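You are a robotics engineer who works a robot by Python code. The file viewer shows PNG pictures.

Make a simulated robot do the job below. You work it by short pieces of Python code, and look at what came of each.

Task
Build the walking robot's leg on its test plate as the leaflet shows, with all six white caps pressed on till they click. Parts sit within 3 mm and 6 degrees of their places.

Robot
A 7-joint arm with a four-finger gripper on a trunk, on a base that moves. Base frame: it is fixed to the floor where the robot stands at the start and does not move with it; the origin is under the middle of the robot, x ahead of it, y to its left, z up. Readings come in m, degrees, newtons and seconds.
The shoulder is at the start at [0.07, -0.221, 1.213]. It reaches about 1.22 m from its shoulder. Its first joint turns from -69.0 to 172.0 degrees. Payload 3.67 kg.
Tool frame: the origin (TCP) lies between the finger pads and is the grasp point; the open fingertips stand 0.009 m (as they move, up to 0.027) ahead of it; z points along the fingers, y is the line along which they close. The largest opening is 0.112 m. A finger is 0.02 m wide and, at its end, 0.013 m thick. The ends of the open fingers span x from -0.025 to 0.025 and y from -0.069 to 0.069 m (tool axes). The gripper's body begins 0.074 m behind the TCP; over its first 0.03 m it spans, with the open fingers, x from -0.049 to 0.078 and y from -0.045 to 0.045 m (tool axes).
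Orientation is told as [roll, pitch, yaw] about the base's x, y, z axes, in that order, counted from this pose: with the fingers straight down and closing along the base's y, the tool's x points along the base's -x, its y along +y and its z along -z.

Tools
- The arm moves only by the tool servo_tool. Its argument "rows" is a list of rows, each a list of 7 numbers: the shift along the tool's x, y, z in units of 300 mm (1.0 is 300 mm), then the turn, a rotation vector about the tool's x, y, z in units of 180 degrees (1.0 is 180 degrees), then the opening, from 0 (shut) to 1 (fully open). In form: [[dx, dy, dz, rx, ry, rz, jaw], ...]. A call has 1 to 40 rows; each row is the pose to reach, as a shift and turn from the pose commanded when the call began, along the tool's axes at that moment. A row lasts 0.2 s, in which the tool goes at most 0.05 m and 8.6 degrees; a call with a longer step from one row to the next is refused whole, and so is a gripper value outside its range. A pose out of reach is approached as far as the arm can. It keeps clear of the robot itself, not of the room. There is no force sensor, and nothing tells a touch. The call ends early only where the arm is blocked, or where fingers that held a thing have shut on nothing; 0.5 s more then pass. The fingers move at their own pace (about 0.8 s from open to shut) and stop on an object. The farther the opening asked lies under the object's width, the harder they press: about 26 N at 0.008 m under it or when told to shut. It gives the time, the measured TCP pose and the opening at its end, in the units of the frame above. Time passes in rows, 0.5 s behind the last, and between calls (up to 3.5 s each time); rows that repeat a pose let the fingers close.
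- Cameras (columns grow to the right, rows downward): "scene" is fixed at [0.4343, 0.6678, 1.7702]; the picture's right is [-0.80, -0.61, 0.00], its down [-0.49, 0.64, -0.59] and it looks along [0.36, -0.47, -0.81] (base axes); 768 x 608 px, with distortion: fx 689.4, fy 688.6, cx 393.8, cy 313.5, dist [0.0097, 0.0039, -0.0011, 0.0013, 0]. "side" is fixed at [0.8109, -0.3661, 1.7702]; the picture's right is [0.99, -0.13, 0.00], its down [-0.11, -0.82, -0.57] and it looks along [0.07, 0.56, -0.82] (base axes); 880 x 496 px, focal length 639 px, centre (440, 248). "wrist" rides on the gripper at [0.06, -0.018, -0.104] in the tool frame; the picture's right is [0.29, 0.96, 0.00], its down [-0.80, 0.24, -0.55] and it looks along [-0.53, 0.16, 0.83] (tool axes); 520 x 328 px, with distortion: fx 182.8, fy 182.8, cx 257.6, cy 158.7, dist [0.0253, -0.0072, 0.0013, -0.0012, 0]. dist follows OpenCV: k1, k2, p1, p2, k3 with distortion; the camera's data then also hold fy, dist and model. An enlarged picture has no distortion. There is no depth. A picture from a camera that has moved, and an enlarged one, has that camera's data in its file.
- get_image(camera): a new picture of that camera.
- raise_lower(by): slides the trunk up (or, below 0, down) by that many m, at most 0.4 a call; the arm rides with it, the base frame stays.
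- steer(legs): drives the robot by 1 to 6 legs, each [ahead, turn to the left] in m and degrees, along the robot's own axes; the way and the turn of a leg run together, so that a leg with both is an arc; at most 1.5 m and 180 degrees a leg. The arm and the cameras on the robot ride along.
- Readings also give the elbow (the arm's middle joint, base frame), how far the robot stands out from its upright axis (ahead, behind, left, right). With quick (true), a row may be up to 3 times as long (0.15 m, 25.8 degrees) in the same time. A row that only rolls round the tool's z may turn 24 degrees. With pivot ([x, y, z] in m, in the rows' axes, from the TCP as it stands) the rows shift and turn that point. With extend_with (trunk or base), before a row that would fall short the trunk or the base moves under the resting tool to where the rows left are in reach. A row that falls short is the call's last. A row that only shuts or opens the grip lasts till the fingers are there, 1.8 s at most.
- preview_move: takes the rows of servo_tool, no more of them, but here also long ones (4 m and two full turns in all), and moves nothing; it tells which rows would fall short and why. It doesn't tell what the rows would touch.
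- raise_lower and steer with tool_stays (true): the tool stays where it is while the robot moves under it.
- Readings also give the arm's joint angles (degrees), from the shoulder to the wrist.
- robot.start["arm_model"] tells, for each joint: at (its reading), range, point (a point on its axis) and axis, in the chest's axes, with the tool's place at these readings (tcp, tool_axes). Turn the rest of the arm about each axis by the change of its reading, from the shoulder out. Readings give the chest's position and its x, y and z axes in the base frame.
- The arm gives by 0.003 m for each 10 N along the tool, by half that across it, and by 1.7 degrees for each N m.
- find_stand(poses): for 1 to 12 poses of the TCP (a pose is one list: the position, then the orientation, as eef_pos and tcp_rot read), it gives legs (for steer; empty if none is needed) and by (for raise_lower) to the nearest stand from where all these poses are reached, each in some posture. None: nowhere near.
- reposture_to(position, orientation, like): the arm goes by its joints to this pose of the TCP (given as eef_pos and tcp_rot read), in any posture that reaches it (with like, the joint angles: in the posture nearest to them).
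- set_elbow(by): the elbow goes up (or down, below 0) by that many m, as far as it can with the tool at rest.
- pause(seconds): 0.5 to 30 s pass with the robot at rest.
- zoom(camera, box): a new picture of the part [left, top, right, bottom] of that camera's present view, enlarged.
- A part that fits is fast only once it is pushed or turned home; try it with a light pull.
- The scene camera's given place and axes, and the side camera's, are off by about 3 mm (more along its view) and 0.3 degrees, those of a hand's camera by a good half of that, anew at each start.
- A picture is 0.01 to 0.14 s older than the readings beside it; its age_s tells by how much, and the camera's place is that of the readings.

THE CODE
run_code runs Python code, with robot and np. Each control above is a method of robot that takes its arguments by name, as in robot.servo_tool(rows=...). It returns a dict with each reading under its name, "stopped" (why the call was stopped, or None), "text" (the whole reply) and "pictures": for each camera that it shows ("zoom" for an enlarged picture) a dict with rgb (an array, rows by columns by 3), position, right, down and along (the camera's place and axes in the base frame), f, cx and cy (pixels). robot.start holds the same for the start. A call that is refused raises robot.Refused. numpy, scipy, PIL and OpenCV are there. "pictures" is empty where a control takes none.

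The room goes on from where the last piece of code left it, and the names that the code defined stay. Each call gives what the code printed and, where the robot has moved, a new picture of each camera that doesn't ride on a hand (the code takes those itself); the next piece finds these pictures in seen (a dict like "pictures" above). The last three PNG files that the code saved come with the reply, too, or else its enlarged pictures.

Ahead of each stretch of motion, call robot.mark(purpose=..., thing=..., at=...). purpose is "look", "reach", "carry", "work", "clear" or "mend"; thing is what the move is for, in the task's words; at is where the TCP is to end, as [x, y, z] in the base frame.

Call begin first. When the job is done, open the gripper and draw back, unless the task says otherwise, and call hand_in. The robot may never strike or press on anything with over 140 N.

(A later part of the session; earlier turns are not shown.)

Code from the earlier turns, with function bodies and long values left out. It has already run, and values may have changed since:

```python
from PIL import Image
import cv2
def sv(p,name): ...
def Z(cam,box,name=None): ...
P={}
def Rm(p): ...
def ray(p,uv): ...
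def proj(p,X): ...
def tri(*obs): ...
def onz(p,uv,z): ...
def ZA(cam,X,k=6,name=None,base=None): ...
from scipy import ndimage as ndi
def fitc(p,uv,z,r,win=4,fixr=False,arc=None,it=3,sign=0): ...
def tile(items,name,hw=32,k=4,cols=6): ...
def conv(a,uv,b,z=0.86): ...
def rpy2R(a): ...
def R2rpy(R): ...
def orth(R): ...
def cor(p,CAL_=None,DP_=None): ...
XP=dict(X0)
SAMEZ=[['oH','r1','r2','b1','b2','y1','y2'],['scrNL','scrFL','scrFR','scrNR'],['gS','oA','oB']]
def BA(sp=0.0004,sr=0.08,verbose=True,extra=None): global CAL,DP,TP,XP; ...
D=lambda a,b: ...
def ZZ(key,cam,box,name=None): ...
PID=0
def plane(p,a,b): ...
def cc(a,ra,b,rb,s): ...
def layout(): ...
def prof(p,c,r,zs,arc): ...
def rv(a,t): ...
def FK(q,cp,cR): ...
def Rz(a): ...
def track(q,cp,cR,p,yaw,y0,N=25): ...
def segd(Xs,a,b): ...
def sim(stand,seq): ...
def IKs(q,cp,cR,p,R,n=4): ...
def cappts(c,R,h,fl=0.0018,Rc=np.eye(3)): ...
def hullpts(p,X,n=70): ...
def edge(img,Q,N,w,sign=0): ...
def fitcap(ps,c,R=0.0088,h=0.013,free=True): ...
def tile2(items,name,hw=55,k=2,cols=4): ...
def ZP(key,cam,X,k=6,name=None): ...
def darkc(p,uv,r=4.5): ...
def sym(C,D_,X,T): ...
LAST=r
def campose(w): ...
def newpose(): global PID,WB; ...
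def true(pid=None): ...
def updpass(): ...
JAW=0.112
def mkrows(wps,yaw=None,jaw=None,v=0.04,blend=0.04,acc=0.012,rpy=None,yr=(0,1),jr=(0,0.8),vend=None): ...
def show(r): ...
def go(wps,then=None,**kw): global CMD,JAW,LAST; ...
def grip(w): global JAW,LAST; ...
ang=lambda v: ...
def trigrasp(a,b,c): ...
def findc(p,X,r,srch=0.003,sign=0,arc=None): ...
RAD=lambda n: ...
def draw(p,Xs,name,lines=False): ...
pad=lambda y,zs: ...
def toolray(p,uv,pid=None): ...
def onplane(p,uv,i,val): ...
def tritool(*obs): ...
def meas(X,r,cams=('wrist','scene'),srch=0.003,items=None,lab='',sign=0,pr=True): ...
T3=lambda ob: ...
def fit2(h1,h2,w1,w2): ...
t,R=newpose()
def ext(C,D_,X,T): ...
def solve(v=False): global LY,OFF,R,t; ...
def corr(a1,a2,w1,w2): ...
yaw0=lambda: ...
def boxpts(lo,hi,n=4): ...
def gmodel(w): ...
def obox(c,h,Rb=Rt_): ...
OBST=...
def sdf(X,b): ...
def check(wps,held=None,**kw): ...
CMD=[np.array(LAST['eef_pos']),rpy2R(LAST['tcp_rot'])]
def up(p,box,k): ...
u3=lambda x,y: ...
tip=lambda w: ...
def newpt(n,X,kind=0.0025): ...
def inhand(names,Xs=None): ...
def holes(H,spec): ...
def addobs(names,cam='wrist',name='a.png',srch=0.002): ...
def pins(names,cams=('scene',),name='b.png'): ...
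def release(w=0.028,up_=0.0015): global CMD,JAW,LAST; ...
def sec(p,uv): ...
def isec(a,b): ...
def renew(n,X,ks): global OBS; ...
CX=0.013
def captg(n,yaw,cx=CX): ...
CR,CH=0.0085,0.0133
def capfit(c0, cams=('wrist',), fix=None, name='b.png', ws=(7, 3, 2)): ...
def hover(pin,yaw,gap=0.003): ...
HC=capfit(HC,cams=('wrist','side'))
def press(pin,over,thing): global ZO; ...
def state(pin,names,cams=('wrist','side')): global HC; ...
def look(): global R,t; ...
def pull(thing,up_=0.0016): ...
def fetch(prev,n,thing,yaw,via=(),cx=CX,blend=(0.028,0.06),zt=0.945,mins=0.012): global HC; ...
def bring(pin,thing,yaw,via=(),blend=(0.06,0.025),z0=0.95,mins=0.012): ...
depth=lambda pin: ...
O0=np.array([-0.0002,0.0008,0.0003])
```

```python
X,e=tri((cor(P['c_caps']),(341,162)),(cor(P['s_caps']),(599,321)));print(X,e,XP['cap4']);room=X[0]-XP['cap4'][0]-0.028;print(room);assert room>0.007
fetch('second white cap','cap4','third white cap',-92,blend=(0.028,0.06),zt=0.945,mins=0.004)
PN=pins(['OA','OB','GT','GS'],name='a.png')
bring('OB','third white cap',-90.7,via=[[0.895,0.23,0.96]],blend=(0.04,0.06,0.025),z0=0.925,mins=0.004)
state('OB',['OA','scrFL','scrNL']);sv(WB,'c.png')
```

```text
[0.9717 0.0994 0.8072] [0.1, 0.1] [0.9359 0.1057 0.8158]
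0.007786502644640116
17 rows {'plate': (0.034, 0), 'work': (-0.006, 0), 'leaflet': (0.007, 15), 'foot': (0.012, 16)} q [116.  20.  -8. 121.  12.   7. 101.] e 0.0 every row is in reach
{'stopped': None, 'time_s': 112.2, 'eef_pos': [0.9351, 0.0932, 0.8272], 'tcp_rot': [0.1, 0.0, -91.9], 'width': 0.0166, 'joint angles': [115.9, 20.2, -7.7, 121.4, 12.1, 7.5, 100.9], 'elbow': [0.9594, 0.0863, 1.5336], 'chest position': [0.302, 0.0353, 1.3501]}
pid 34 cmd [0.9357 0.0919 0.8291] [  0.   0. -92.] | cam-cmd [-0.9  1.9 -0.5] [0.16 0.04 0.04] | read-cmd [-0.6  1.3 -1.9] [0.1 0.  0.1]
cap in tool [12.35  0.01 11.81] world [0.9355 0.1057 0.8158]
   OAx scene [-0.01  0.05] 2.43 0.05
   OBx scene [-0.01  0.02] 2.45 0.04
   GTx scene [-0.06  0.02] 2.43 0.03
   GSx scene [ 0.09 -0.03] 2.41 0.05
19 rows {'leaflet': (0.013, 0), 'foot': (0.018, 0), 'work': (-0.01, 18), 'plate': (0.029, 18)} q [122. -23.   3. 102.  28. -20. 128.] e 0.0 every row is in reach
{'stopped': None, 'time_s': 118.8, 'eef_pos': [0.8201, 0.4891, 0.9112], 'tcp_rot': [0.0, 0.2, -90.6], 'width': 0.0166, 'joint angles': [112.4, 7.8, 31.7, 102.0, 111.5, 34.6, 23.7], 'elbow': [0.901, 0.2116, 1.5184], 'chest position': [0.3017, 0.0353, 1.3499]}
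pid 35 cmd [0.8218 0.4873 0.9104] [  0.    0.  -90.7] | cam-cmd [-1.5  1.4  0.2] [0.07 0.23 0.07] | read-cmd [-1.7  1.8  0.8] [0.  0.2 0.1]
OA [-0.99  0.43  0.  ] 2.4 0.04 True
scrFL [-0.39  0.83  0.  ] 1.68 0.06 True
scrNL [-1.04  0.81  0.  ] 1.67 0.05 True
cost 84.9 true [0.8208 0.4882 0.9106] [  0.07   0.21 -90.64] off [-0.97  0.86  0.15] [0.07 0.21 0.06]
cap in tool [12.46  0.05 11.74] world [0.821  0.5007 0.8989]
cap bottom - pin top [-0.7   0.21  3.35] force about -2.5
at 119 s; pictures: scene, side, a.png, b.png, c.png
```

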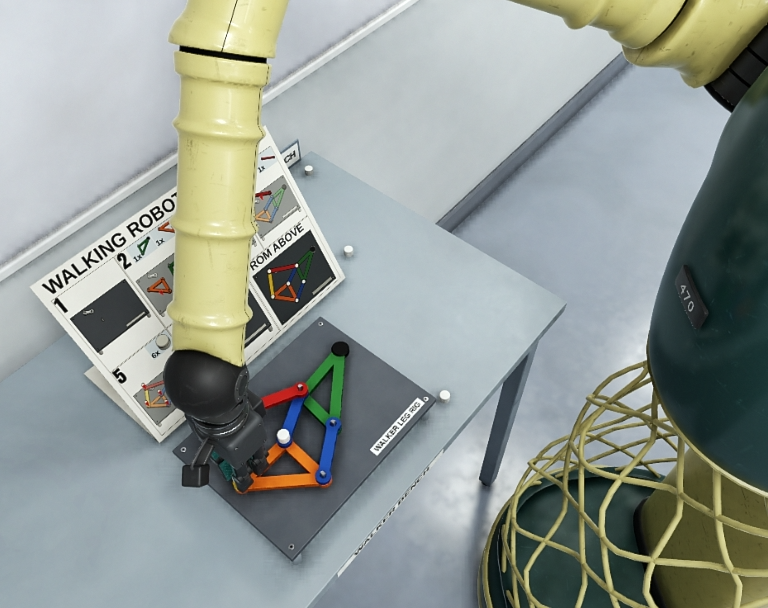

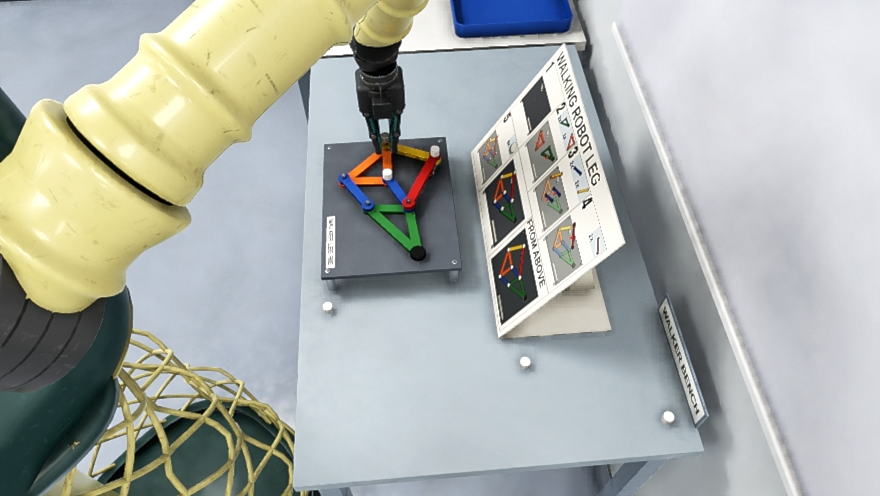

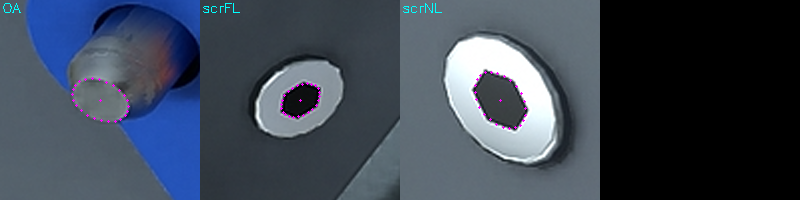

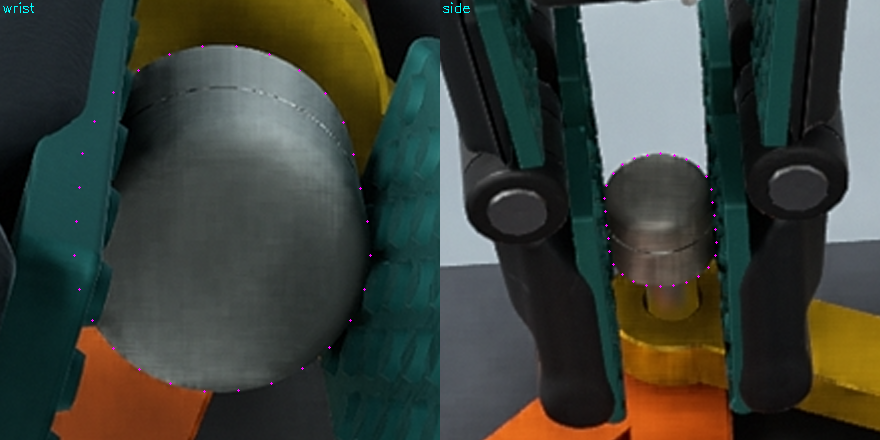

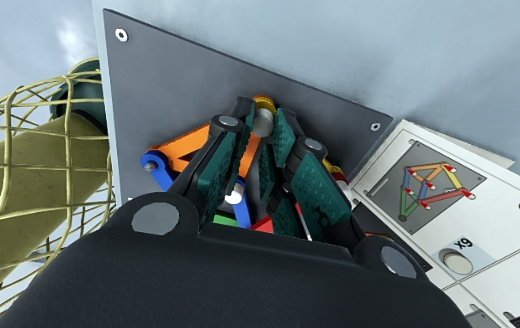

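```python
def shift(pa,pb,c,hw,hh):
    a=cv2.cvtColor(pa['rgb'],cv2.COLOR_RGB2GRAY).astype(np.float32);b=cv2.cvtColor(pb['rgb'],cv2.COLOR_RGB2GRAY).astype(np.float32)
    a,b=[ndi.gaussian_gradient_magnitude(np.log(x+15),1.0) for x in (a,b)];x,y=int(c[0]),int(c[1]);m=10
    r=cv2.matchTemplate(b[y-hh-m:y+hh+m,x-hw-m:x+hw+m],a[y-hh:y+hh,x-hw:x+hw],cv2.TM_CCOEFF_NORMED);r=cv2.resize(r,None,fx=10,fy=10,interpolation=cv2.INTER_CUBIC)
    j,i=np.unravel_index(r.argmax(),r.shape);return np.array([(i+.5)/10-.5-m,(j+.5)/10-.5-m])-[pb['cx']-pa['cx'],pb['cy']-pa['cy']],r.max()
def pulltest(pin,thing,refs,cams=('wrist','side')):
    X=XP[pin].copy();a=ZP('s_a','side',X,6);d0=depth(pin)
    pull(thing,0.0016);state(pin,refs,cams);b=ZP('s_b','side',X,6)
    Y=X+[0,-0.011,-0.016];s,q=shift(a,b,proj(a,Y),17,20);k=(proj(a,Y+[0,0,0.001])-proj(a,Y))[1]
    print('cap rose %.2f mm, joint under it rose %.2f mm (match %.2f)'%((depth(pin)-d0)*1000,s[1]/k,q))
    Image.fromarray(np.hstack([up(p,(370,170,510,350),4) for p in (a,b)])).save('c.png')
press('OB',0.005,'third white cap');state('OB',['scrFL','scrNL'])
assert depth('OB')<-0.007
pulltest('OB','third white cap',['scrFL','scrNL'])
```

```text
{'stopped': None, 'time_s': 120.2, 'eef_pos': [0.821, 0.4869, 0.8998], 'tcp_rot': [0.2, 0.5, -90.5], 'width': 0.0166, 'joint angles': [111.4, 7.5, 31.3, 101.4, 110.7, 33.8, 24.1], 'elbow': [0.9005, 0.216, 1.5092], 'chest position': [0.302, 0.0336, 1.3499]}
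pid 36 cmd [0.8224 0.4871 0.8938] [  0.    0.  -90.7] | cam-cmd [-0.9  0.3  6.4] [0.1  0.39 0.03] | read-cmd [-1.4 -0.2  6. ] [0.2 0.5 0.2]
scrFL [-0.18 -0.85  0.  ] 1.69 0.06 True
scrNL [-0.59 -0.75  0.  ] 1.67 0.05 True
cost 88.1 true [0.8214 0.4877 0.8996] [  0.17   0.45 -90.63] off [-1.04  0.55  5.84] [0.17 0.45 0.07]
cap in tool [12.52  0.11 11.73] world [0.8217 0.5003 0.888 ]
cap bottom - pin top [ 0.   -0.09 -7.55] force about 19.0
{'stopped': None, 'time_s': 121.0, 'eef_pos': [0.8213, 0.4869, 0.9], 'tcp_rot': [0.0, 0.2, -90.6], 'width': 0.0166, 'joint angles': [111.5, 7.6, 31.4, 101.5, 110.9, 34.1, 24.0], 'elbow': [0.9015, 0.2129, 1.5099], 'chest position': [0.303, 0.0353, 1.3496]}
pid 37 cmd [0.8224 0.4871 0.9011] [  0.    0.  -90.7] | cam-cmd [-1.2  1.2 -1.2] [-0.    0.22  0.06] | read-cmd [-1.1 -0.2 -1.1] [0.  0.2 0.1]
scrFL [-0.67 -0.43  0.  ] 1.69 0.06 True
scrNL [-0.73 -0.47  0.  ] 1.67 0.06 True
cost 90.4 true [0.8219 0.4877 0.8999] [  0.03   0.21 -90.64] off [-0.58  0.57 -1.15] [0.03 0.21 0.06]
cap in tool [12.5   0.02 11.69] world [0.822  0.5003 0.8883]
cap bottom - pin top [ 0.36 -0.17 -7.3 ] force about -4.3
cap rose 0.26 mm, joint under it rose 0.30 mm (match 0.93)
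at 121 s; pictures: scene, side, a.png, b.png, c.png
```

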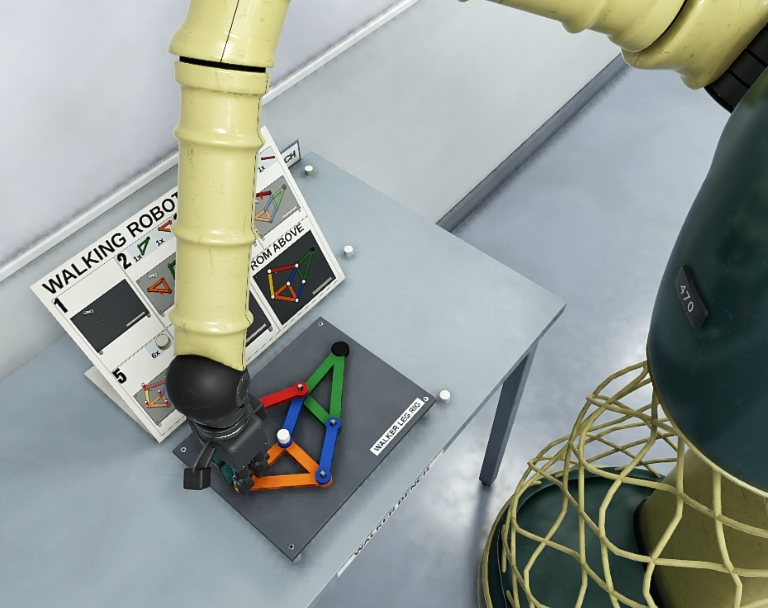

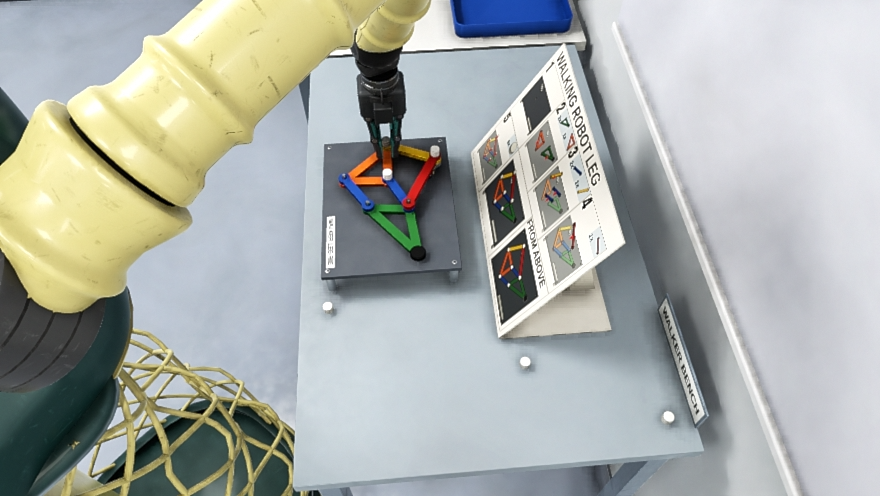

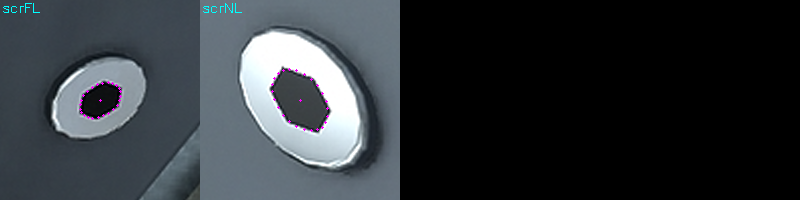

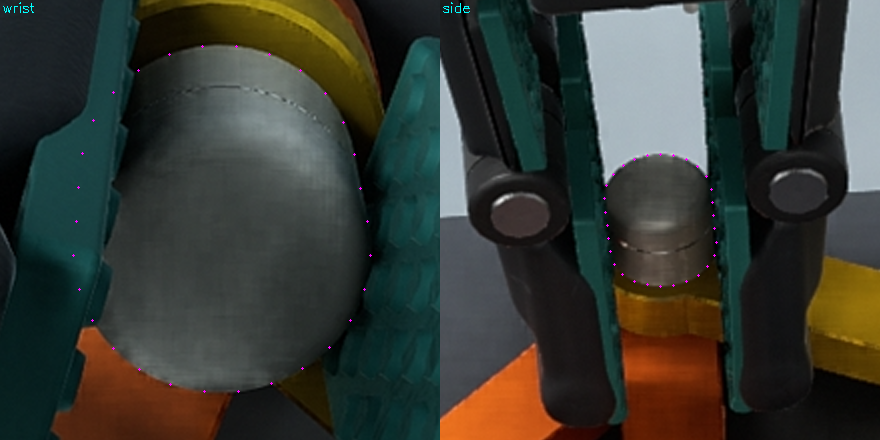

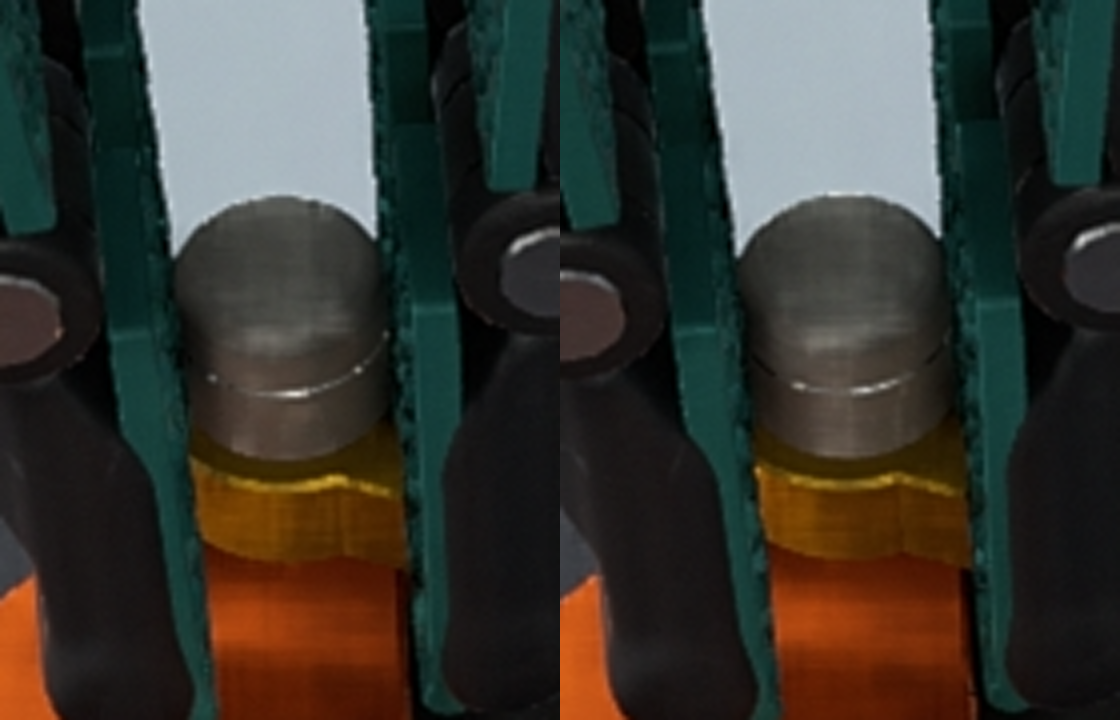

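```python
O0=np.array([-0.0005,0.0008,0.0001])
fetch('third white cap','cap5','fourth white cap',-92,via=[[0.9,0.17,0.955]],blend=(0.028,0.08,0.035),zt=0.9,mins=0.012)
PN=pins(['OA','GT','GS'],name='a.png')
for n in PN:renew(n,PN[n],['c%d_%sx'%(PID,n)])
bring('GT','fourth white cap',-93,via=[[0.9,0.17,0.96]],blend=(0.035,0.08,0.025),z0=0.9,mins=0.012)
state('GT',['OA','GS','scrFL','scrNR']);sv(WB,'c.png')
```

```text
{'stopped': None, 'time_s': 121.6, 'eef_pos': [0.8217, 0.4887, 0.9012], 'tcp_rot': [0.0, 0.3, -90.6], 'width': 0.0281, 'joint angles': [111.5, 7.7, 31.4, 101.5, 110.9, 34.2, 23.9], 'elbow': [0.902, 0.2157, 1.512], 'chest position': [0.3031, 0.0351, 1.3498]}
21 rows {'plate': (0.024, 0), 'work': (-0.015, 0), 'leaflet': (0.01, 15), 'foot': (0.038, 19)} q [120.  41.  -4. 116.  81.  16.  15.] e 0.0 every row is in reach
Traceback (most recent call last):
  File "code70", line 3, in <module>
    fetch('third white cap','cap5','fourth white cap',-92,via=[[0.9,0.17,0.955]],blend=(0.028,0.08,0.035),zt=0.9,mins=0.012)
    ~~~~~^^^^^^^^^^^^^^^^^^^^^^^^^^^^^^^^^^^^^^^^^^^^^^^^^^^^^^^^^^^^^^^^^^^^^^^^^^^^^^^^^^^^^^^^^^^^^^^^^^^^^^^^^^^^^^^^^^^
  File "code65", line 8, in fetch
    out=check(W,**K);assert min(v[0] for k,v in out.items() if k!='work')>mins
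                            ^^^^^^^^^^^^^^^^^^^^^^^^^^^^^^^^^^^^^^^^^^^^^^^^^^
AssertionError
at 122 s; pictures: scene, side
```

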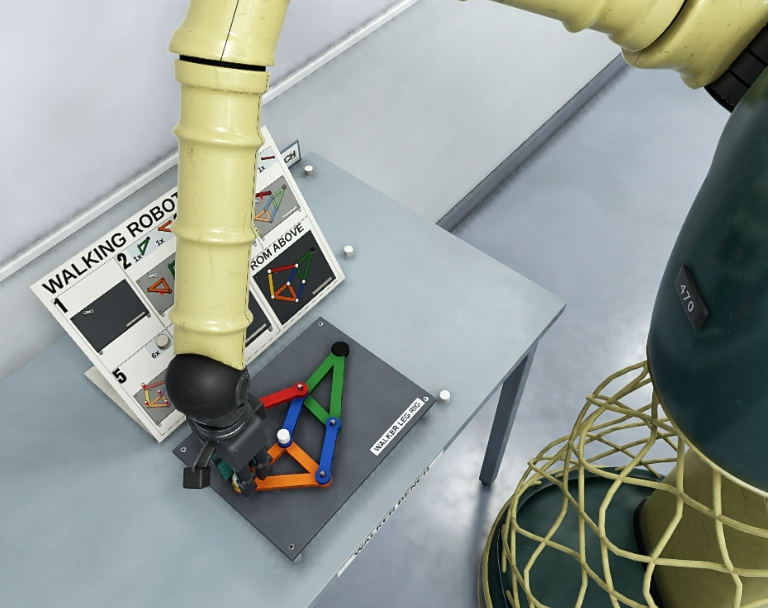

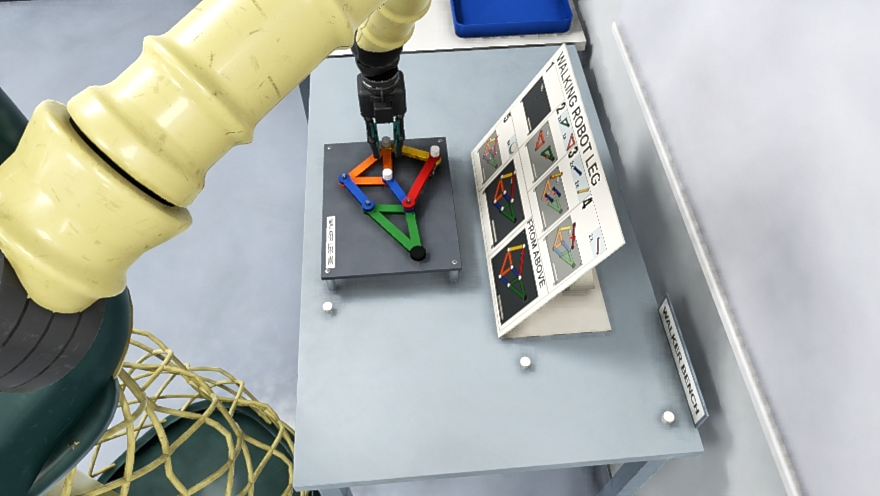

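```python
fetch('third white cap','cap5','fourth white cap',-92,via=[[0.89,0.07,0.955]],blend=(0.028,0.08,0.035),zt=0.92,mins=0.02)
PN=pins(['OA','GT','GS'],name='a.png')
for n in PN:renew(n,PN[n],['c%d_%sx'%(PID,n)])
bring('GT','fourth white cap',-93,via=[[0.89,0.07,0.96]],blend=(0.035,0.08,0.025),z0=0.92,mins=0.02)
state('GT',['OA','GS','scrFL','scrNR']);sv(WB,'c.png')
```

```text
22 rows {'plate': (0.024, 0), 'work': (-0.015, 0), 'leaflet': (0.03, 21), 'foot': (0.038, 20)} q [116.  21. -17. 116. 102.  -6.   6.] e 0.0 every row is in reach
{'stopped': None, 'time_s': 126.9, 'eef_pos': [1.0069, 0.0352, 0.8299], 'tcp_rot': [-0.1, 0.2, -92.0], 'width': 0.0172, 'joint angles': [119.7, 37.6, -6.4, 115.4, 81.2, 11.7, 16.9], 'elbow': [0.9956, -0.0663, 1.5227], 'chest position': [0.3017, 0.0348, 1.3508]}
pid 38 cmd [1.006  0.0347 0.8293] [  0.   0. -92.] | cam-cmd [ 1.  -0.5  0.7] [-0.04  0.04 -0.04] | read-cmd [0.9 0.5 0.6] [-0.1  0.2  0. ]
cap in tool [12.74  0.16 14.12] world [1.0075 0.0477 0.8158]
   OAx scene [0.38 0.16] 2.42 0.04
   GTx scene [-0.06  0.01] 2.43 0.05
   GSx scene [-0.02  0.03] 2.41 0.05
18 rows {'leaflet': (0.03, 2), 'foot': (0.038, 0), 'work': (0.002, 17), 'plate': (0.041, 17)} q [121.  12.  17. 118. 103.  21.  31.] e 0.0 every row is in reach
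{'stopped': None, 'time_s': 130.9, 'eef_pos': [0.8483, 0.3337, 0.9208], 'tcp_rot': [0.0, 0.2, -93.0], 'width': 0.0172, 'joint angles': [120.5, 14.3, 19.3, 118.2, 99.4, 24.0, 33.1], 'elbow': [0.9155, 0.1396, 1.579], 'chest position': [0.3021, 0.0353, 1.3511]}
pid 39 cmd [0.8486 0.3329 0.9222] [  0.   0. -93.] | cam-cmd [-0.3 -0.1 -0.4] [ 0.04  0.13 -0.07] | read-cmd [-0.3  0.8 -1.4] [ 0.   0.2 -0. ]
OA out of view
GS [-0.11  0.6   0.  ] 2.41 0.01 True
scrFL out of view
scrNR [-0.04  1.04  0.  ] 1.69 0.08 True
cost 92.7 true [0.8485 0.333  0.9214] [  0.     0.13 -93.  ] off [-0.03  0.13 -0.85] [0.   0.13 0.  ]
cap in tool [13.05  0.09 13.27] world [0.8493 0.3461 0.9081]
cap bottom - pin top [ 0.41 -0.32  3.34] force about -3.3
at 131 s; pictures: scene, side, a.png, b.png, c.png
```

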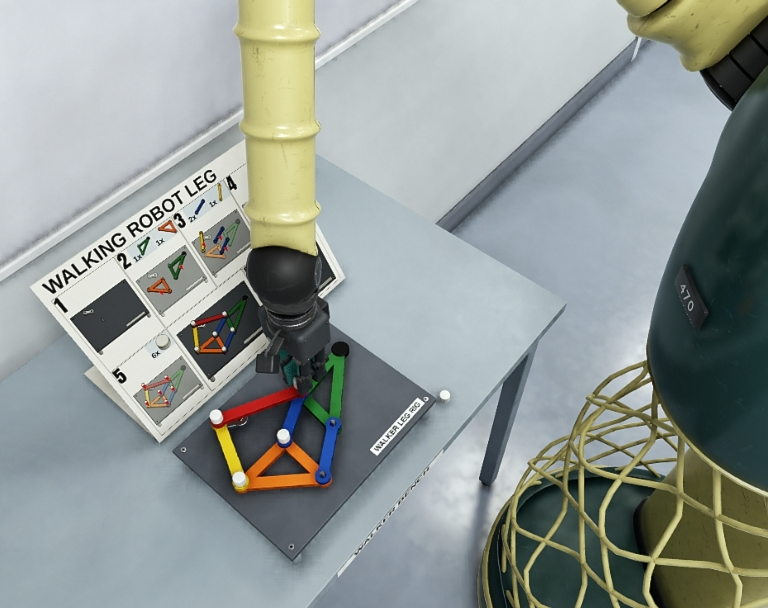

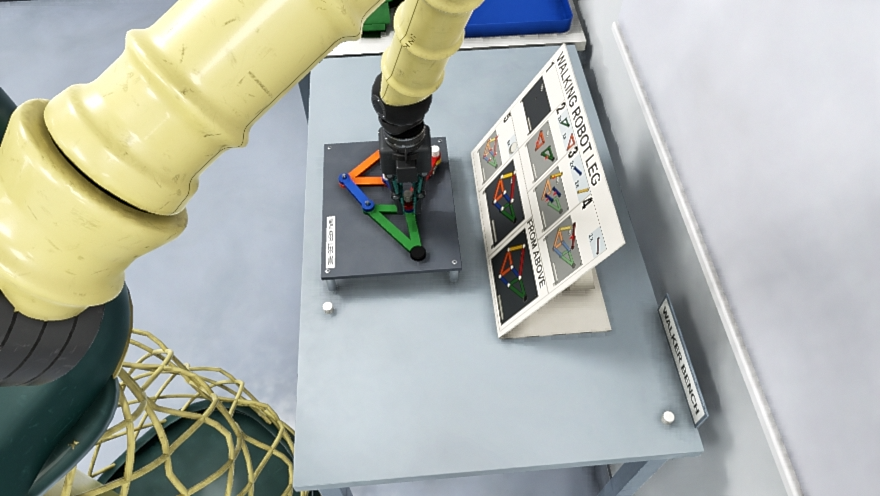

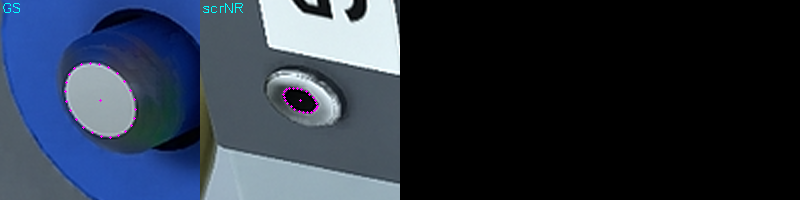

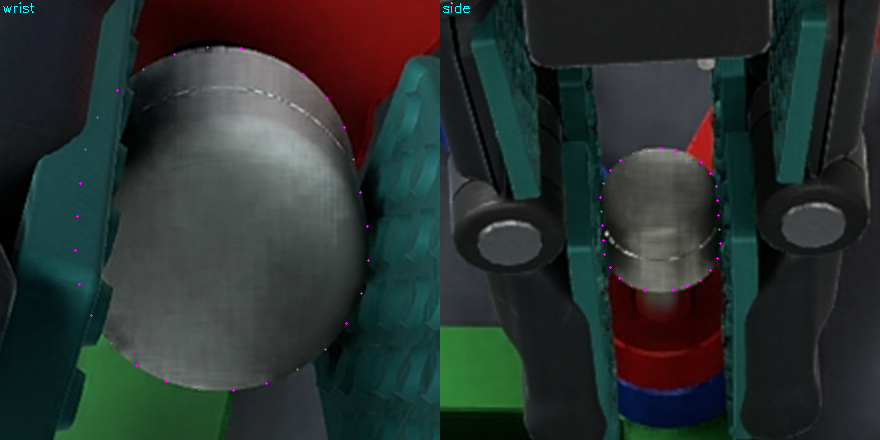

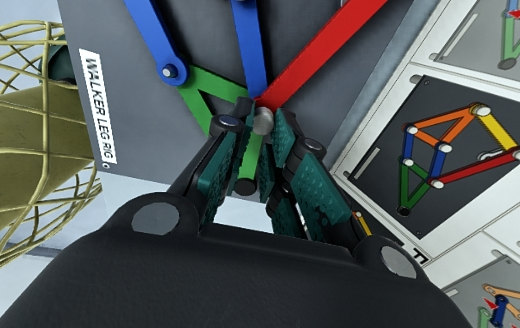

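```python
press('GT',0.005,'fourth white cap');state('GT',['scrNR'])
assert depth('GT')<-0.0068
pulltest('GT','fourth white cap',['scrNR'])
```

```text
{'stopped': None, 'time_s': 132.3, 'eef_pos': [0.8477, 0.3333, 0.911], 'tcp_rot': [0.1, 0.3, -93.0], 'width': 0.0172, 'joint angles': [119.5, 13.5, 18.7, 117.7, 97.7, 22.9, 34.9], 'elbow': [0.9182, 0.1473, 1.5699], 'chest position': [0.3012, 0.0351, 1.3513]}
pid 40 cmd [0.8482 0.3332 0.9056] [  0.   0. -93.] | cam-cmd [-1.2 -0.4  3.9] [-0.01  0.32 -0.08] | read-cmd [-0.5  0.1  5.4] [ 0.1  0.3 -0. ]
scrNR [-0.7  -0.25  0.  ] 1.7 0.06 True
cost 94.4 true [0.8478 0.3333 0.9105] [  0.06   0.32 -93.04] off [-0.4   0.11  4.94] [ 0.06  0.32 -0.04]
cap in tool [12.93 -0.09 13.67] world [0.8484 0.3463 0.8969]
cap bottom - pin top [-0.46 -0.08 -7.86] force about 19.3
{'stopped': None, 'time_s': 133.3, 'eef_pos': [0.8485, 0.3333, 0.9124], 'tcp_rot': [0.1, 0.1, -93.1], 'width': 0.0172, 'joint angles': [119.6, 13.6, 19.0, 117.7, 98.4, 23.5, 34.3], 'elbow': [0.9186, 0.1474, 1.5719], 'chest position': [0.3019, 0.0351, 1.3511]}
pid 41 cmd [0.8482 0.3332 0.913 ] [  0.   0. -93.] | cam-cmd [-0.1 -0.5  0. ] [ 0.19  0.05 -0.11] | read-cmd [ 0.3  0.1 -0.6] [ 0.1  0.1 -0.1]
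scrNR [ 0.39 -0.23  0.  ] 1.69 0.06 True
cost 95.2 true [0.8482 0.3334 0.9126] [  0.13   0.07 -93.12] off [-0.04  0.18 -0.4 ] [ 0.13  0.07 -0.12]
cap in tool [12.98  0.03 13.4 ] world [0.8489 0.3463 0.8992]
cap bottom - pin top [ 0.07 -0.07 -5.61] force about 1.5
cap rose 2.25 mm, joint under it rose 2.81 mm (match 0.74)
at 133 s; pictures: scene, side, a.png, b.png, c.png
```

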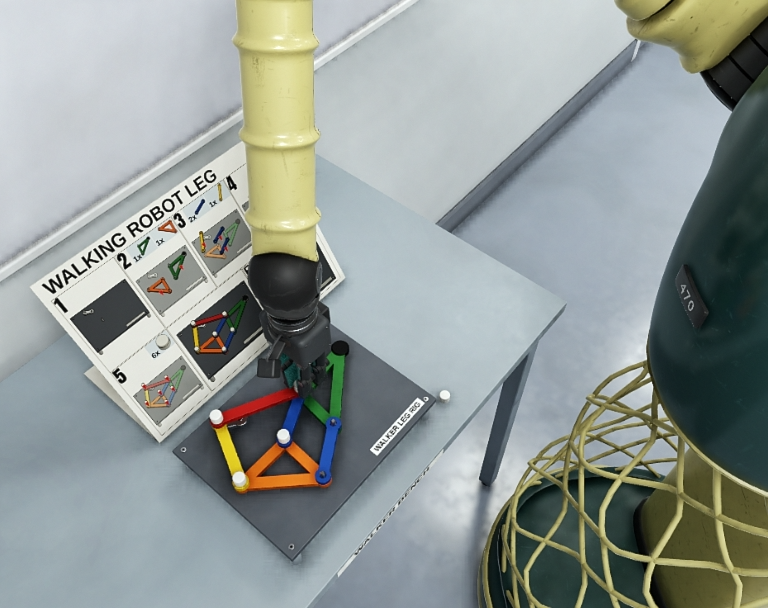

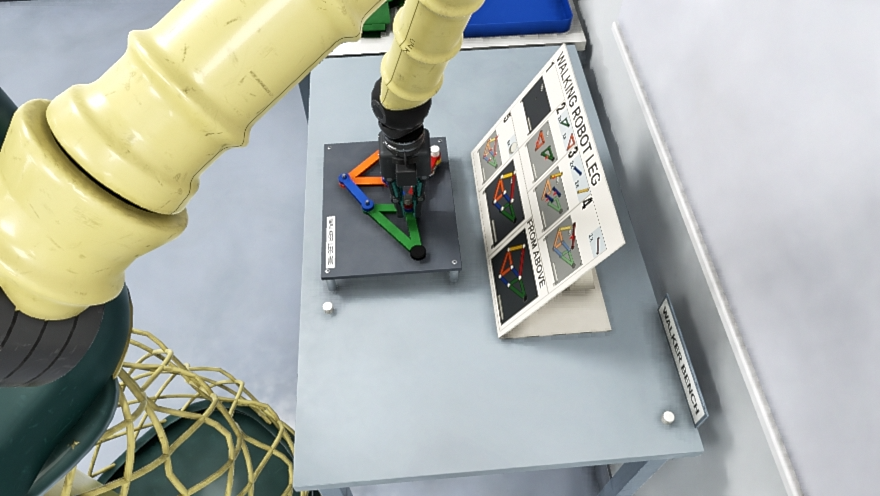

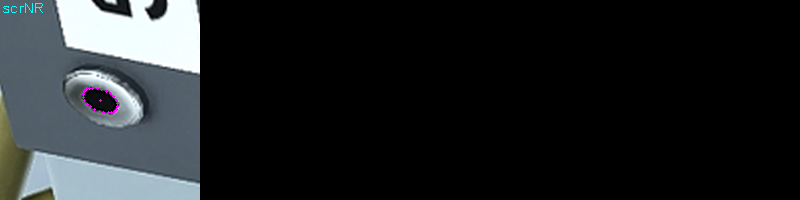

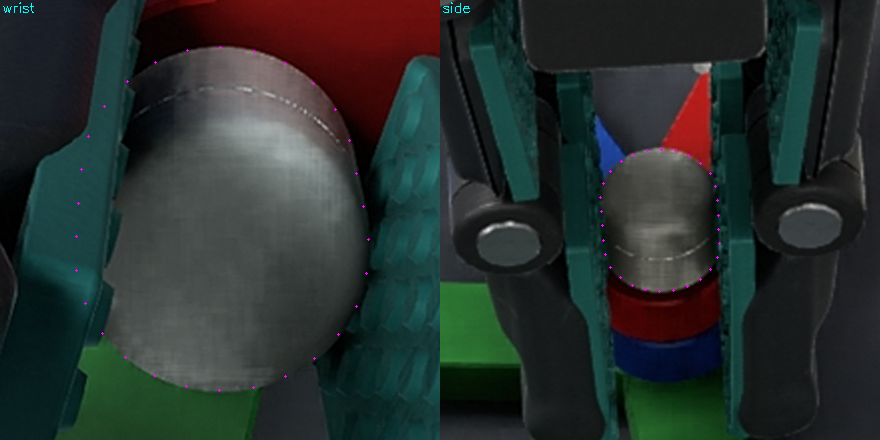

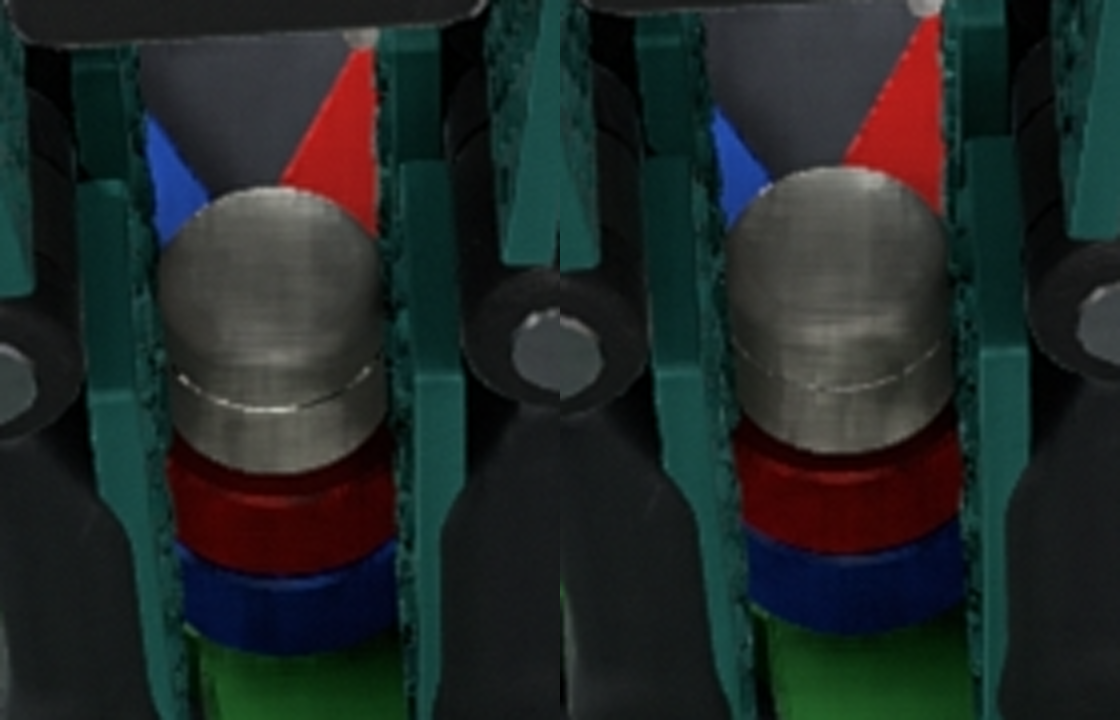

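```python
OBST['wall']=obox([1.381,0.215,1.2],[0.1,1.5,1.2]);OBST['rail']=obox([1.2962,0.215,0.98],[0.03,0.7,0.018])
for cx in (0.013,-0.013,-0.016):
    for yw in (-100,-93,-75,-60,-45,-30,-15,-3):
        tg=captg('cap6',yw,cx);G=gmodel(0.028)@rpy2R([0,0,yw]).T+tg;G=np.vstack([G+[0,0,h] for h in (0,0.01,0.02,0.03)])
        print(cx,yw,{k:round(float(sdf(G,OBST[k]).min())*1000) for k in ('sign','rail','wall')},'ball',round(float(sdf(tg[None]+[0,0,.2215],OBST['wall'])[0]-.047)*1000))
```

```text
0.013 -100 {'sign': 0, 'rail': 3, 'wall': 18} ball 16
0.013 -93 {'sign': 2, 'rail': 5, 'wall': 20} ball 15
0.013 -75 {'sign': -3, 'rail': -6, 'wall': 9} ball 11
0.013 -60 {'sign': -4, 'rail': -12, 'wall': 3} ball 8
0.013 -45 {'sign': -4, 'rail': -13, 'wall': 2} ball 5
0.013 -30 {'sign': -4, 'rail': -17, 'wall': -3} ball 3
0.013 -15 {'sign': -4, 'rail': -17, 'wall': -4} ball 2
0.013 -3 {'sign': -1, 'rail': -16, 'wall': -1} ball 2
-0.013 -100 {'sign': -3, 'rail': 0, 'wall': 15} ball 13
-0.013 -93 {'sign': 2, 'rail': 5, 'wall': 19} ball 15
-0.013 -75 {'sign': -1, 'rail': 2, 'wall': 17} ball 19
-0.013 -60 {'sign': 0, 'rail': 2, 'wall': 17} ball 22
-0.013 -45 {'sign': 3, 'rail': 6, 'wall': 21} ball 24
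-0.013 -30 {'sign': 9, 'rail': 6, 'wall': 21} ball 26
-0.013 -15 {'sign': 17, 'rail': 7, 'wall': 22} ball 27
-0.013 -3 {'sign': 25, 'rail': 10, 'wall': 25} ball 28
-0.016 -100 {'sign': -3, 'rail': -1, 'wall': 14} ball 13
-0.016 -93 {'sign': 1, 'rail': 5, 'wall': 19} ball 15
-0.016 -75 {'sign': 0, 'rail': 3, 'wall': 17} ball 20
-0.016 -60 {'sign': 2, 'rail': 4, 'wall': 19} ball 23
-0.016 -45 {'sign': 6, 'rail': 8, 'wall': 23} ball 27
-0.016 -30 {'sign': 12, 'rail': 9, 'wall': 23} ball 29
-0.016 -15 {'sign': 20, 'rail': 10, 'wall': 25} ball 30
-0.016 -3 {'sign': 28, 'rail': 13, 'wall': 28} ball 31
at 133 s; pictures: none, as the robot has not moved
```

```python
robot.mark(purpose='clear',thing='fourth white cap',at=[float(t[0]),float(t[1]),0.95])
release(up_=-0.0018)
O0=np.array([0.0005,0.0002,0.0004])
tg=captg('cap6',-3,-0.014)
W=[np.r_[CMD[0][:2],0.96],[0.9,-0.02,0.955],np.r_[tg[:2]-[0.004,0],0.885]-O0,np.r_[tg[:2],0.848]-O0,tg-O0];K=dict(yaw=-3,blend=[0.028,0.11,0.03,0.005],yr=(0.1,0.75),acc=0.007)
out=check(W,**K);assert min(v[0] for k,v in out.items() if k!='work')>0.009
robot.mark(purpose='reach',thing='fifth white cap',at=tg.tolist())
go(W,then=0.0,**K);look();sv(WB,'c.png');assert abs(LAST['width']-0.017)<0.0015
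HC=capfit(R.T@(XP['cap6']-t)*[1,0,1],fix=2,name='a.png')
PN=pins(['OA','GS'],name='b.png')
```

```text
{'stopped': None, 'time_s': 134.0, 'eef_pos': [0.8482, 0.3331, 0.9109], 'tcp_rot': [0.1, -0.1, -93.1], 'width': 0.028, 'joint angles': [119.5, 13.7, 19.0, 117.6, 98.4, 23.5, 34.2], 'elbow': [0.9171, 0.1475, 1.5707], 'chest position': [0.3019, 0.0351, 1.3511]}
25 rows {'plate': (0.034, 0), 'work': (-0.006, 0), 'rail': (0.011, 22), 'wall': (0.026, 22), 'wall/arm': (0.029, 22), 'sign': (0.026, 22), 'rail/arm': (0.034, 24)} q [111.  28. -26.  91.  42. -23. -29.] e 0.0 every row is in reach
{'stopped': None, 'time_s': 139.9, 'eef_pos': [1.1926, -0.0692, 0.8285], 'tcp_rot': [0.1, 0.2, -2.9], 'width': 0.0165, 'joint angles': [111.4, 28.8, -25.2, 91.4, 38.5, -22.5, -26.3], 'elbow': [1.001, 0.0134, 1.4827], 'chest position': [0.3027, 0.0343, 1.3508]}
pid 42 cmd [ 1.1917 -0.0695  0.829 ] [ 0.  0. -3.] | cam-cmd [0.3 1.2 0.6] [0.06 0.16 0.08] | read-cmd [ 0.9  0.3 -0.5] [0.1 0.2 0.1]
cap in tool [-14.95   0.05  13.15] world [ 1.2073 -0.0697  0.8157]
   OAx scene [-0.06  0.05] 2.44 0.04
   GSx scene [ 0.44 -0.24] 2.41 0.05
at 140 s; pictures: scene, side, c.png, a.png, b.png
```

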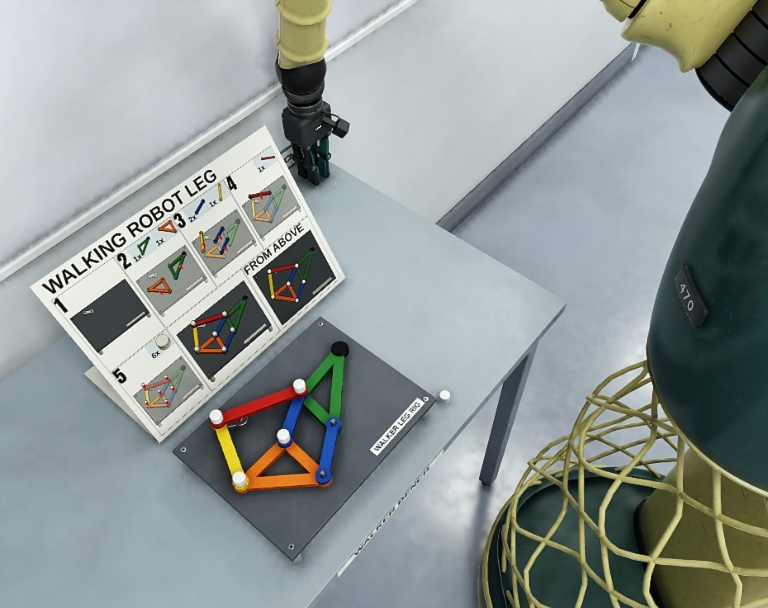

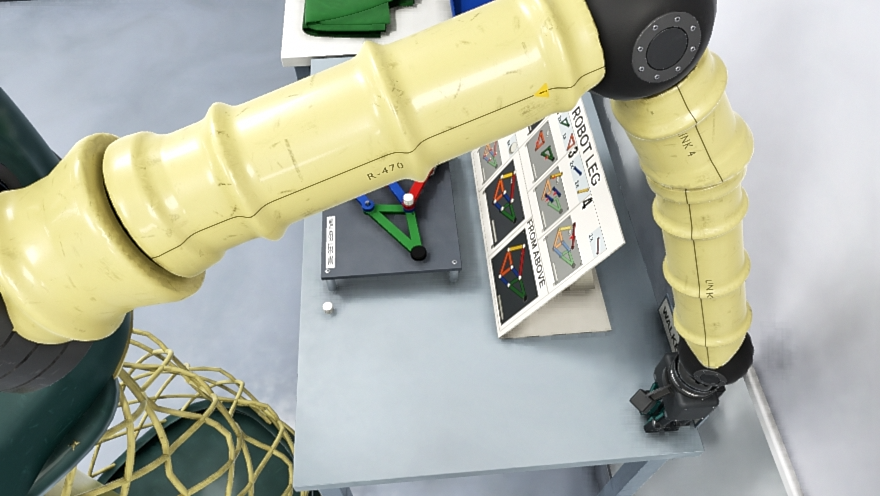

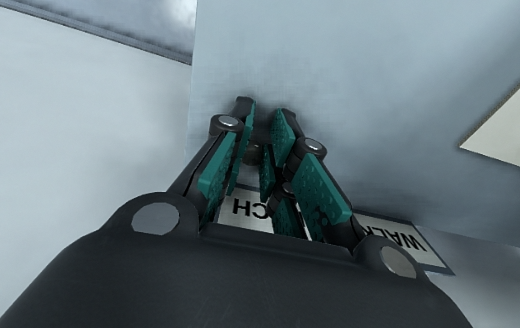

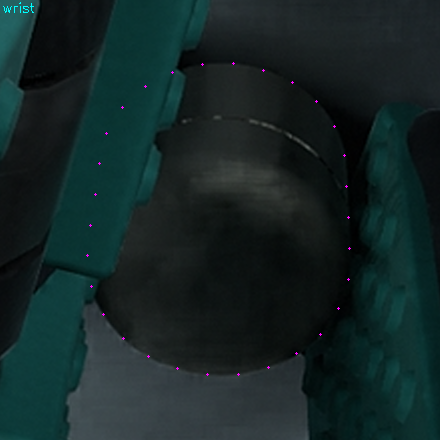

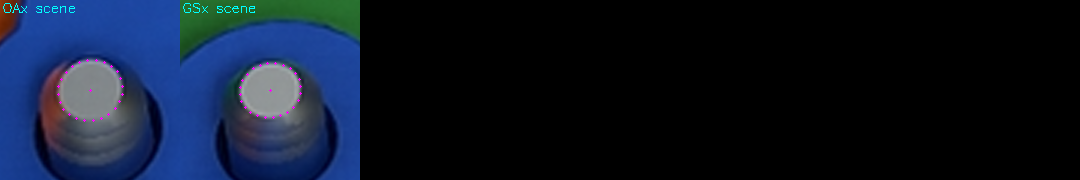

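```python
X=pins(['GS'],cams=('scene','side'),name='a.png')['GS'];print((X-XP['GS'])*1000);assert abs(X[2]-XP['GS'][2])<0.0008
PN['GS']=X;renew('GS',X,['c%d_GSx'%PID,'s%d_GSx'%PID]);SAMEZ.append(['OA','piv'])
O0=np.array([-0.0003,0.0004,-0.0002])
hv=hover('GS',-87.3)
W=[np.r_[CMD[0][:2]-[0.002,0],0.875],[0.86,-0.02,0.955],np.r_[hv[:2],0.958]-O0,hv-O0];K=dict(yaw=-87.3,blend=[0.025,0.12,0.025],yr=(0.25,0.9),acc=0.007)
out=check(W,**K);assert min(v[0] for k,v in out.items() if k!='work')>0.009
robot.mark(purpose='carry',thing='fifth white cap',at=(hv-[0,0,0.011]).tolist())
go(W,**K)
state('GS',['OA','scrNR','scrFR','scrFL']);sv(WB,'c.png')
```

```text
GSx scene [ 0.43 -0.24] 2.41 0.05
   GSx side [ 0.46 -0.28] 2.45 0.07
[ 0.451  -0.2512 -0.0358]
26 rows {'rail': (0.012, 0), 'rail/arm': (0.037, 0), 'wall': (0.026, 0), 'wall/arm': (0.029, 0), 'sign': (0.026, 0), 'work': (-0.008, 25), 'plate': (0.031, 25)} q [114.  16.  32. 119.  89.  36.  40.] e 0.0 every row is in reach
{'stopped': None, 'time_s': 145.7, 'eef_pos': [0.7769, 0.3723, 0.9134], 'tcp_rot': [0.1, 0.2, -87.3], 'width': 0.0165, 'joint angles': [114.2, 15.7, 31.3, 119.0, 89.3, 34.6, 40.6], 'elbow': [0.9367, 0.1494, 1.5324], 'chest position': [0.3017, 0.0347, 1.3508]}
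pid 43 cmd [0.7765 0.3721 0.9123] [  0.    0.  -87.3] | cam-cmd [-0.9  0.3  2.1] [0.1  0.12 0.03] | read-cmd [0.4 0.2 1.1] [0.1 0.2 0. ]
OA [0.07 0.18 0.  ] 2.43 0.02 True
scrNR [-1.   -4.93  0.  ] 1.74 0.21 False
scrFR [-1.7  -0.13  0.  ] 1.35 0.16 False
scrFL out of view
cost 96.5 true [0.7765 0.3721 0.9136] [  0.09   0.16 -87.28] off [-0.08  0.05  1.26] [0.09 0.16 0.02]
cap in tool [-15.     0.07  13.13] world [0.7773 0.3572 0.9004]
cap bottom - pin top [ 0.28 -0.33  4.82] force about 7.0
at 146 s; pictures: scene, side, a.png, b.png, c.png
```

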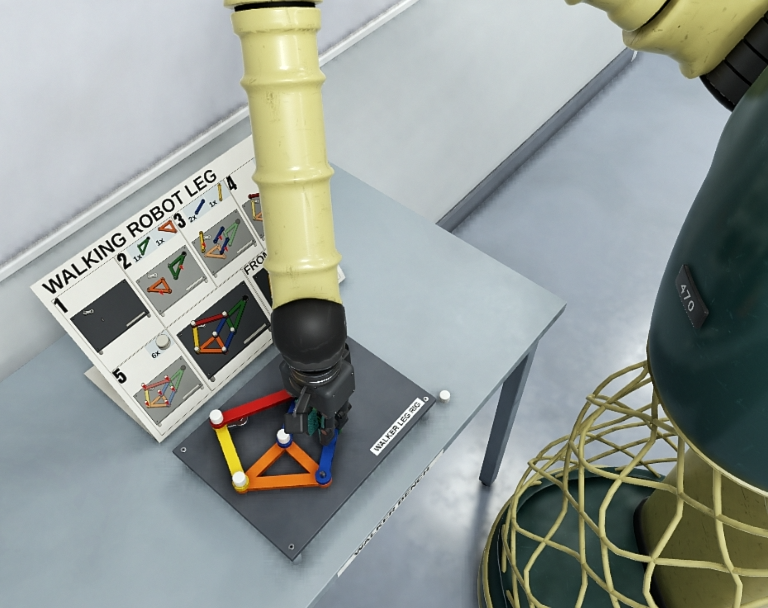

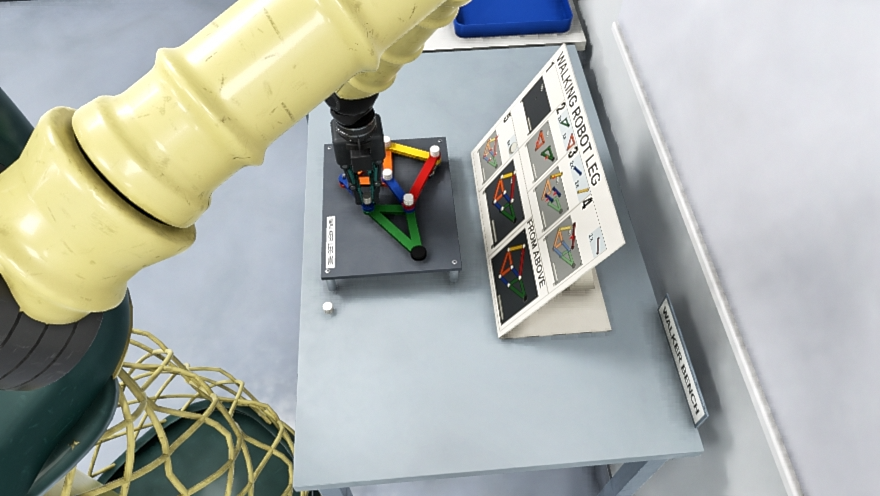

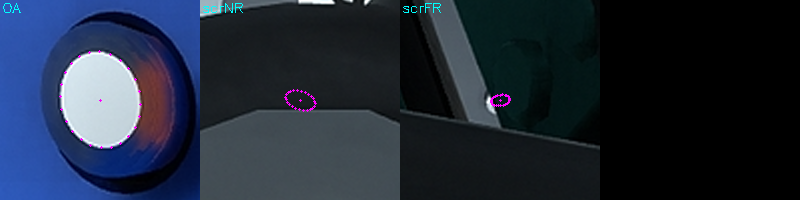

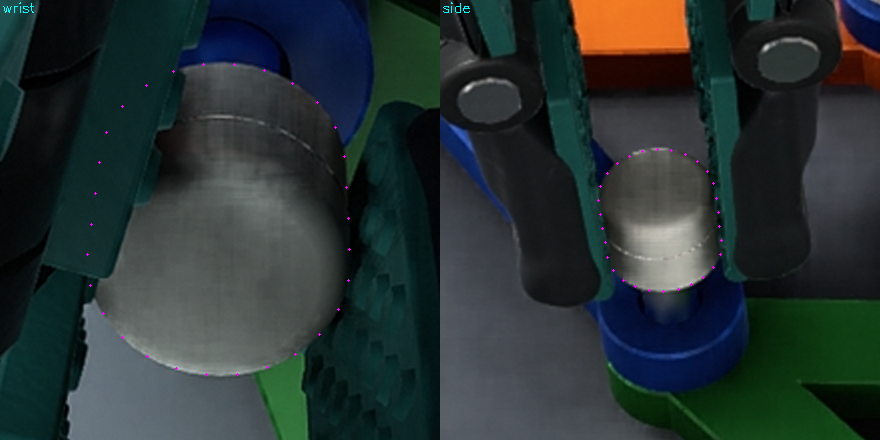

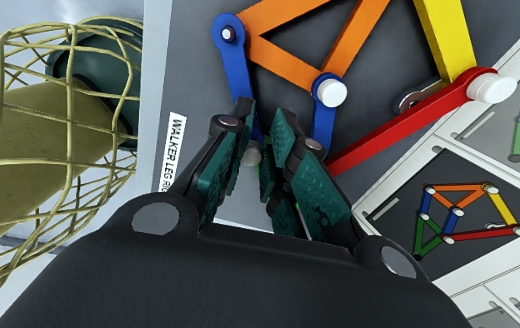

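```python
press('GS',0.005,'fifth white cap');state('GS',['OA'])
assert depth('GS')<-0.0068
pulltest('GS','fifth white cap',[])
```

```text
{'stopped': None, 'time_s': 147.1, 'eef_pos': [0.7763, 0.3712, 0.9009], 'tcp_rot': [0.2, -0.2, -87.2], 'width': 0.0165, 'joint angles': [112.9, 15.1, 30.9, 118.1, 88.4, 34.4, 41.3], 'elbow': [0.9351, 0.1547, 1.5197], 'chest position': [0.301, 0.034, 1.3519]}
pid 44 cmd [0.7763 0.3724 0.8942] [  0.    0.  -87.3] | cam-cmd [-1.1 -1.   6.1] [ 0.21 -0.26  0.05] | read-cmd [ 0.  -1.2  6.7] [ 0.2 -0.2  0.1]
OA [ 0.28 -1.14  0.  ] 2.41 0.01 True
cost 99.9 true [0.7758 0.3723 0.9008] [  0.2   -0.23 -87.23] off [-0.52 -0.05  6.62] [ 0.2  -0.23  0.07]
cap in tool [-14.9    0.05  12.79] world [0.7766 0.3574 0.8881]
cap bottom - pin top [-0.36 -0.18 -7.54] force about 17.9
{'stopped': None, 'time_s': 148.1, 'eef_pos': [0.7753, 0.3724, 0.9022], 'tcp_rot': [0.2, 0.2, -87.3], 'width': 0.0165, 'joint angles': [113.1, 15.3, 30.9, 118.4, 88.0, 34.2, 41.6], 'elbow': [0.9377, 0.155, 1.5199], 'chest position': [0.302, 0.0355, 1.3508]}
pid 45 cmd [0.7763 0.3724 0.9012] [  0.    0.  -87.3] | cam-cmd [ 0.3 -0.2  0.5] [-0.01  0.02 -0.04] | read-cmd [-1.  0.  1.] [0.2 0.2 0. ]
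cost 99.9 true [0.7766 0.3721 0.9017] [ -0.01   0.02 -87.34] off [ 0.27 -0.23  0.51] [-0.01  0.02 -0.04]
cap in tool [-14.91  -0.09  12.82] world [0.7772 0.3572 0.8889]
cap bottom - pin top [ 0.16 -0.27 -6.78] force about -2.5
cap rose 0.76 mm, joint under it rose 0.75 mm (match 0.92)
at 148 s; pictures: scene, side, a.png, b.png, c.png
```

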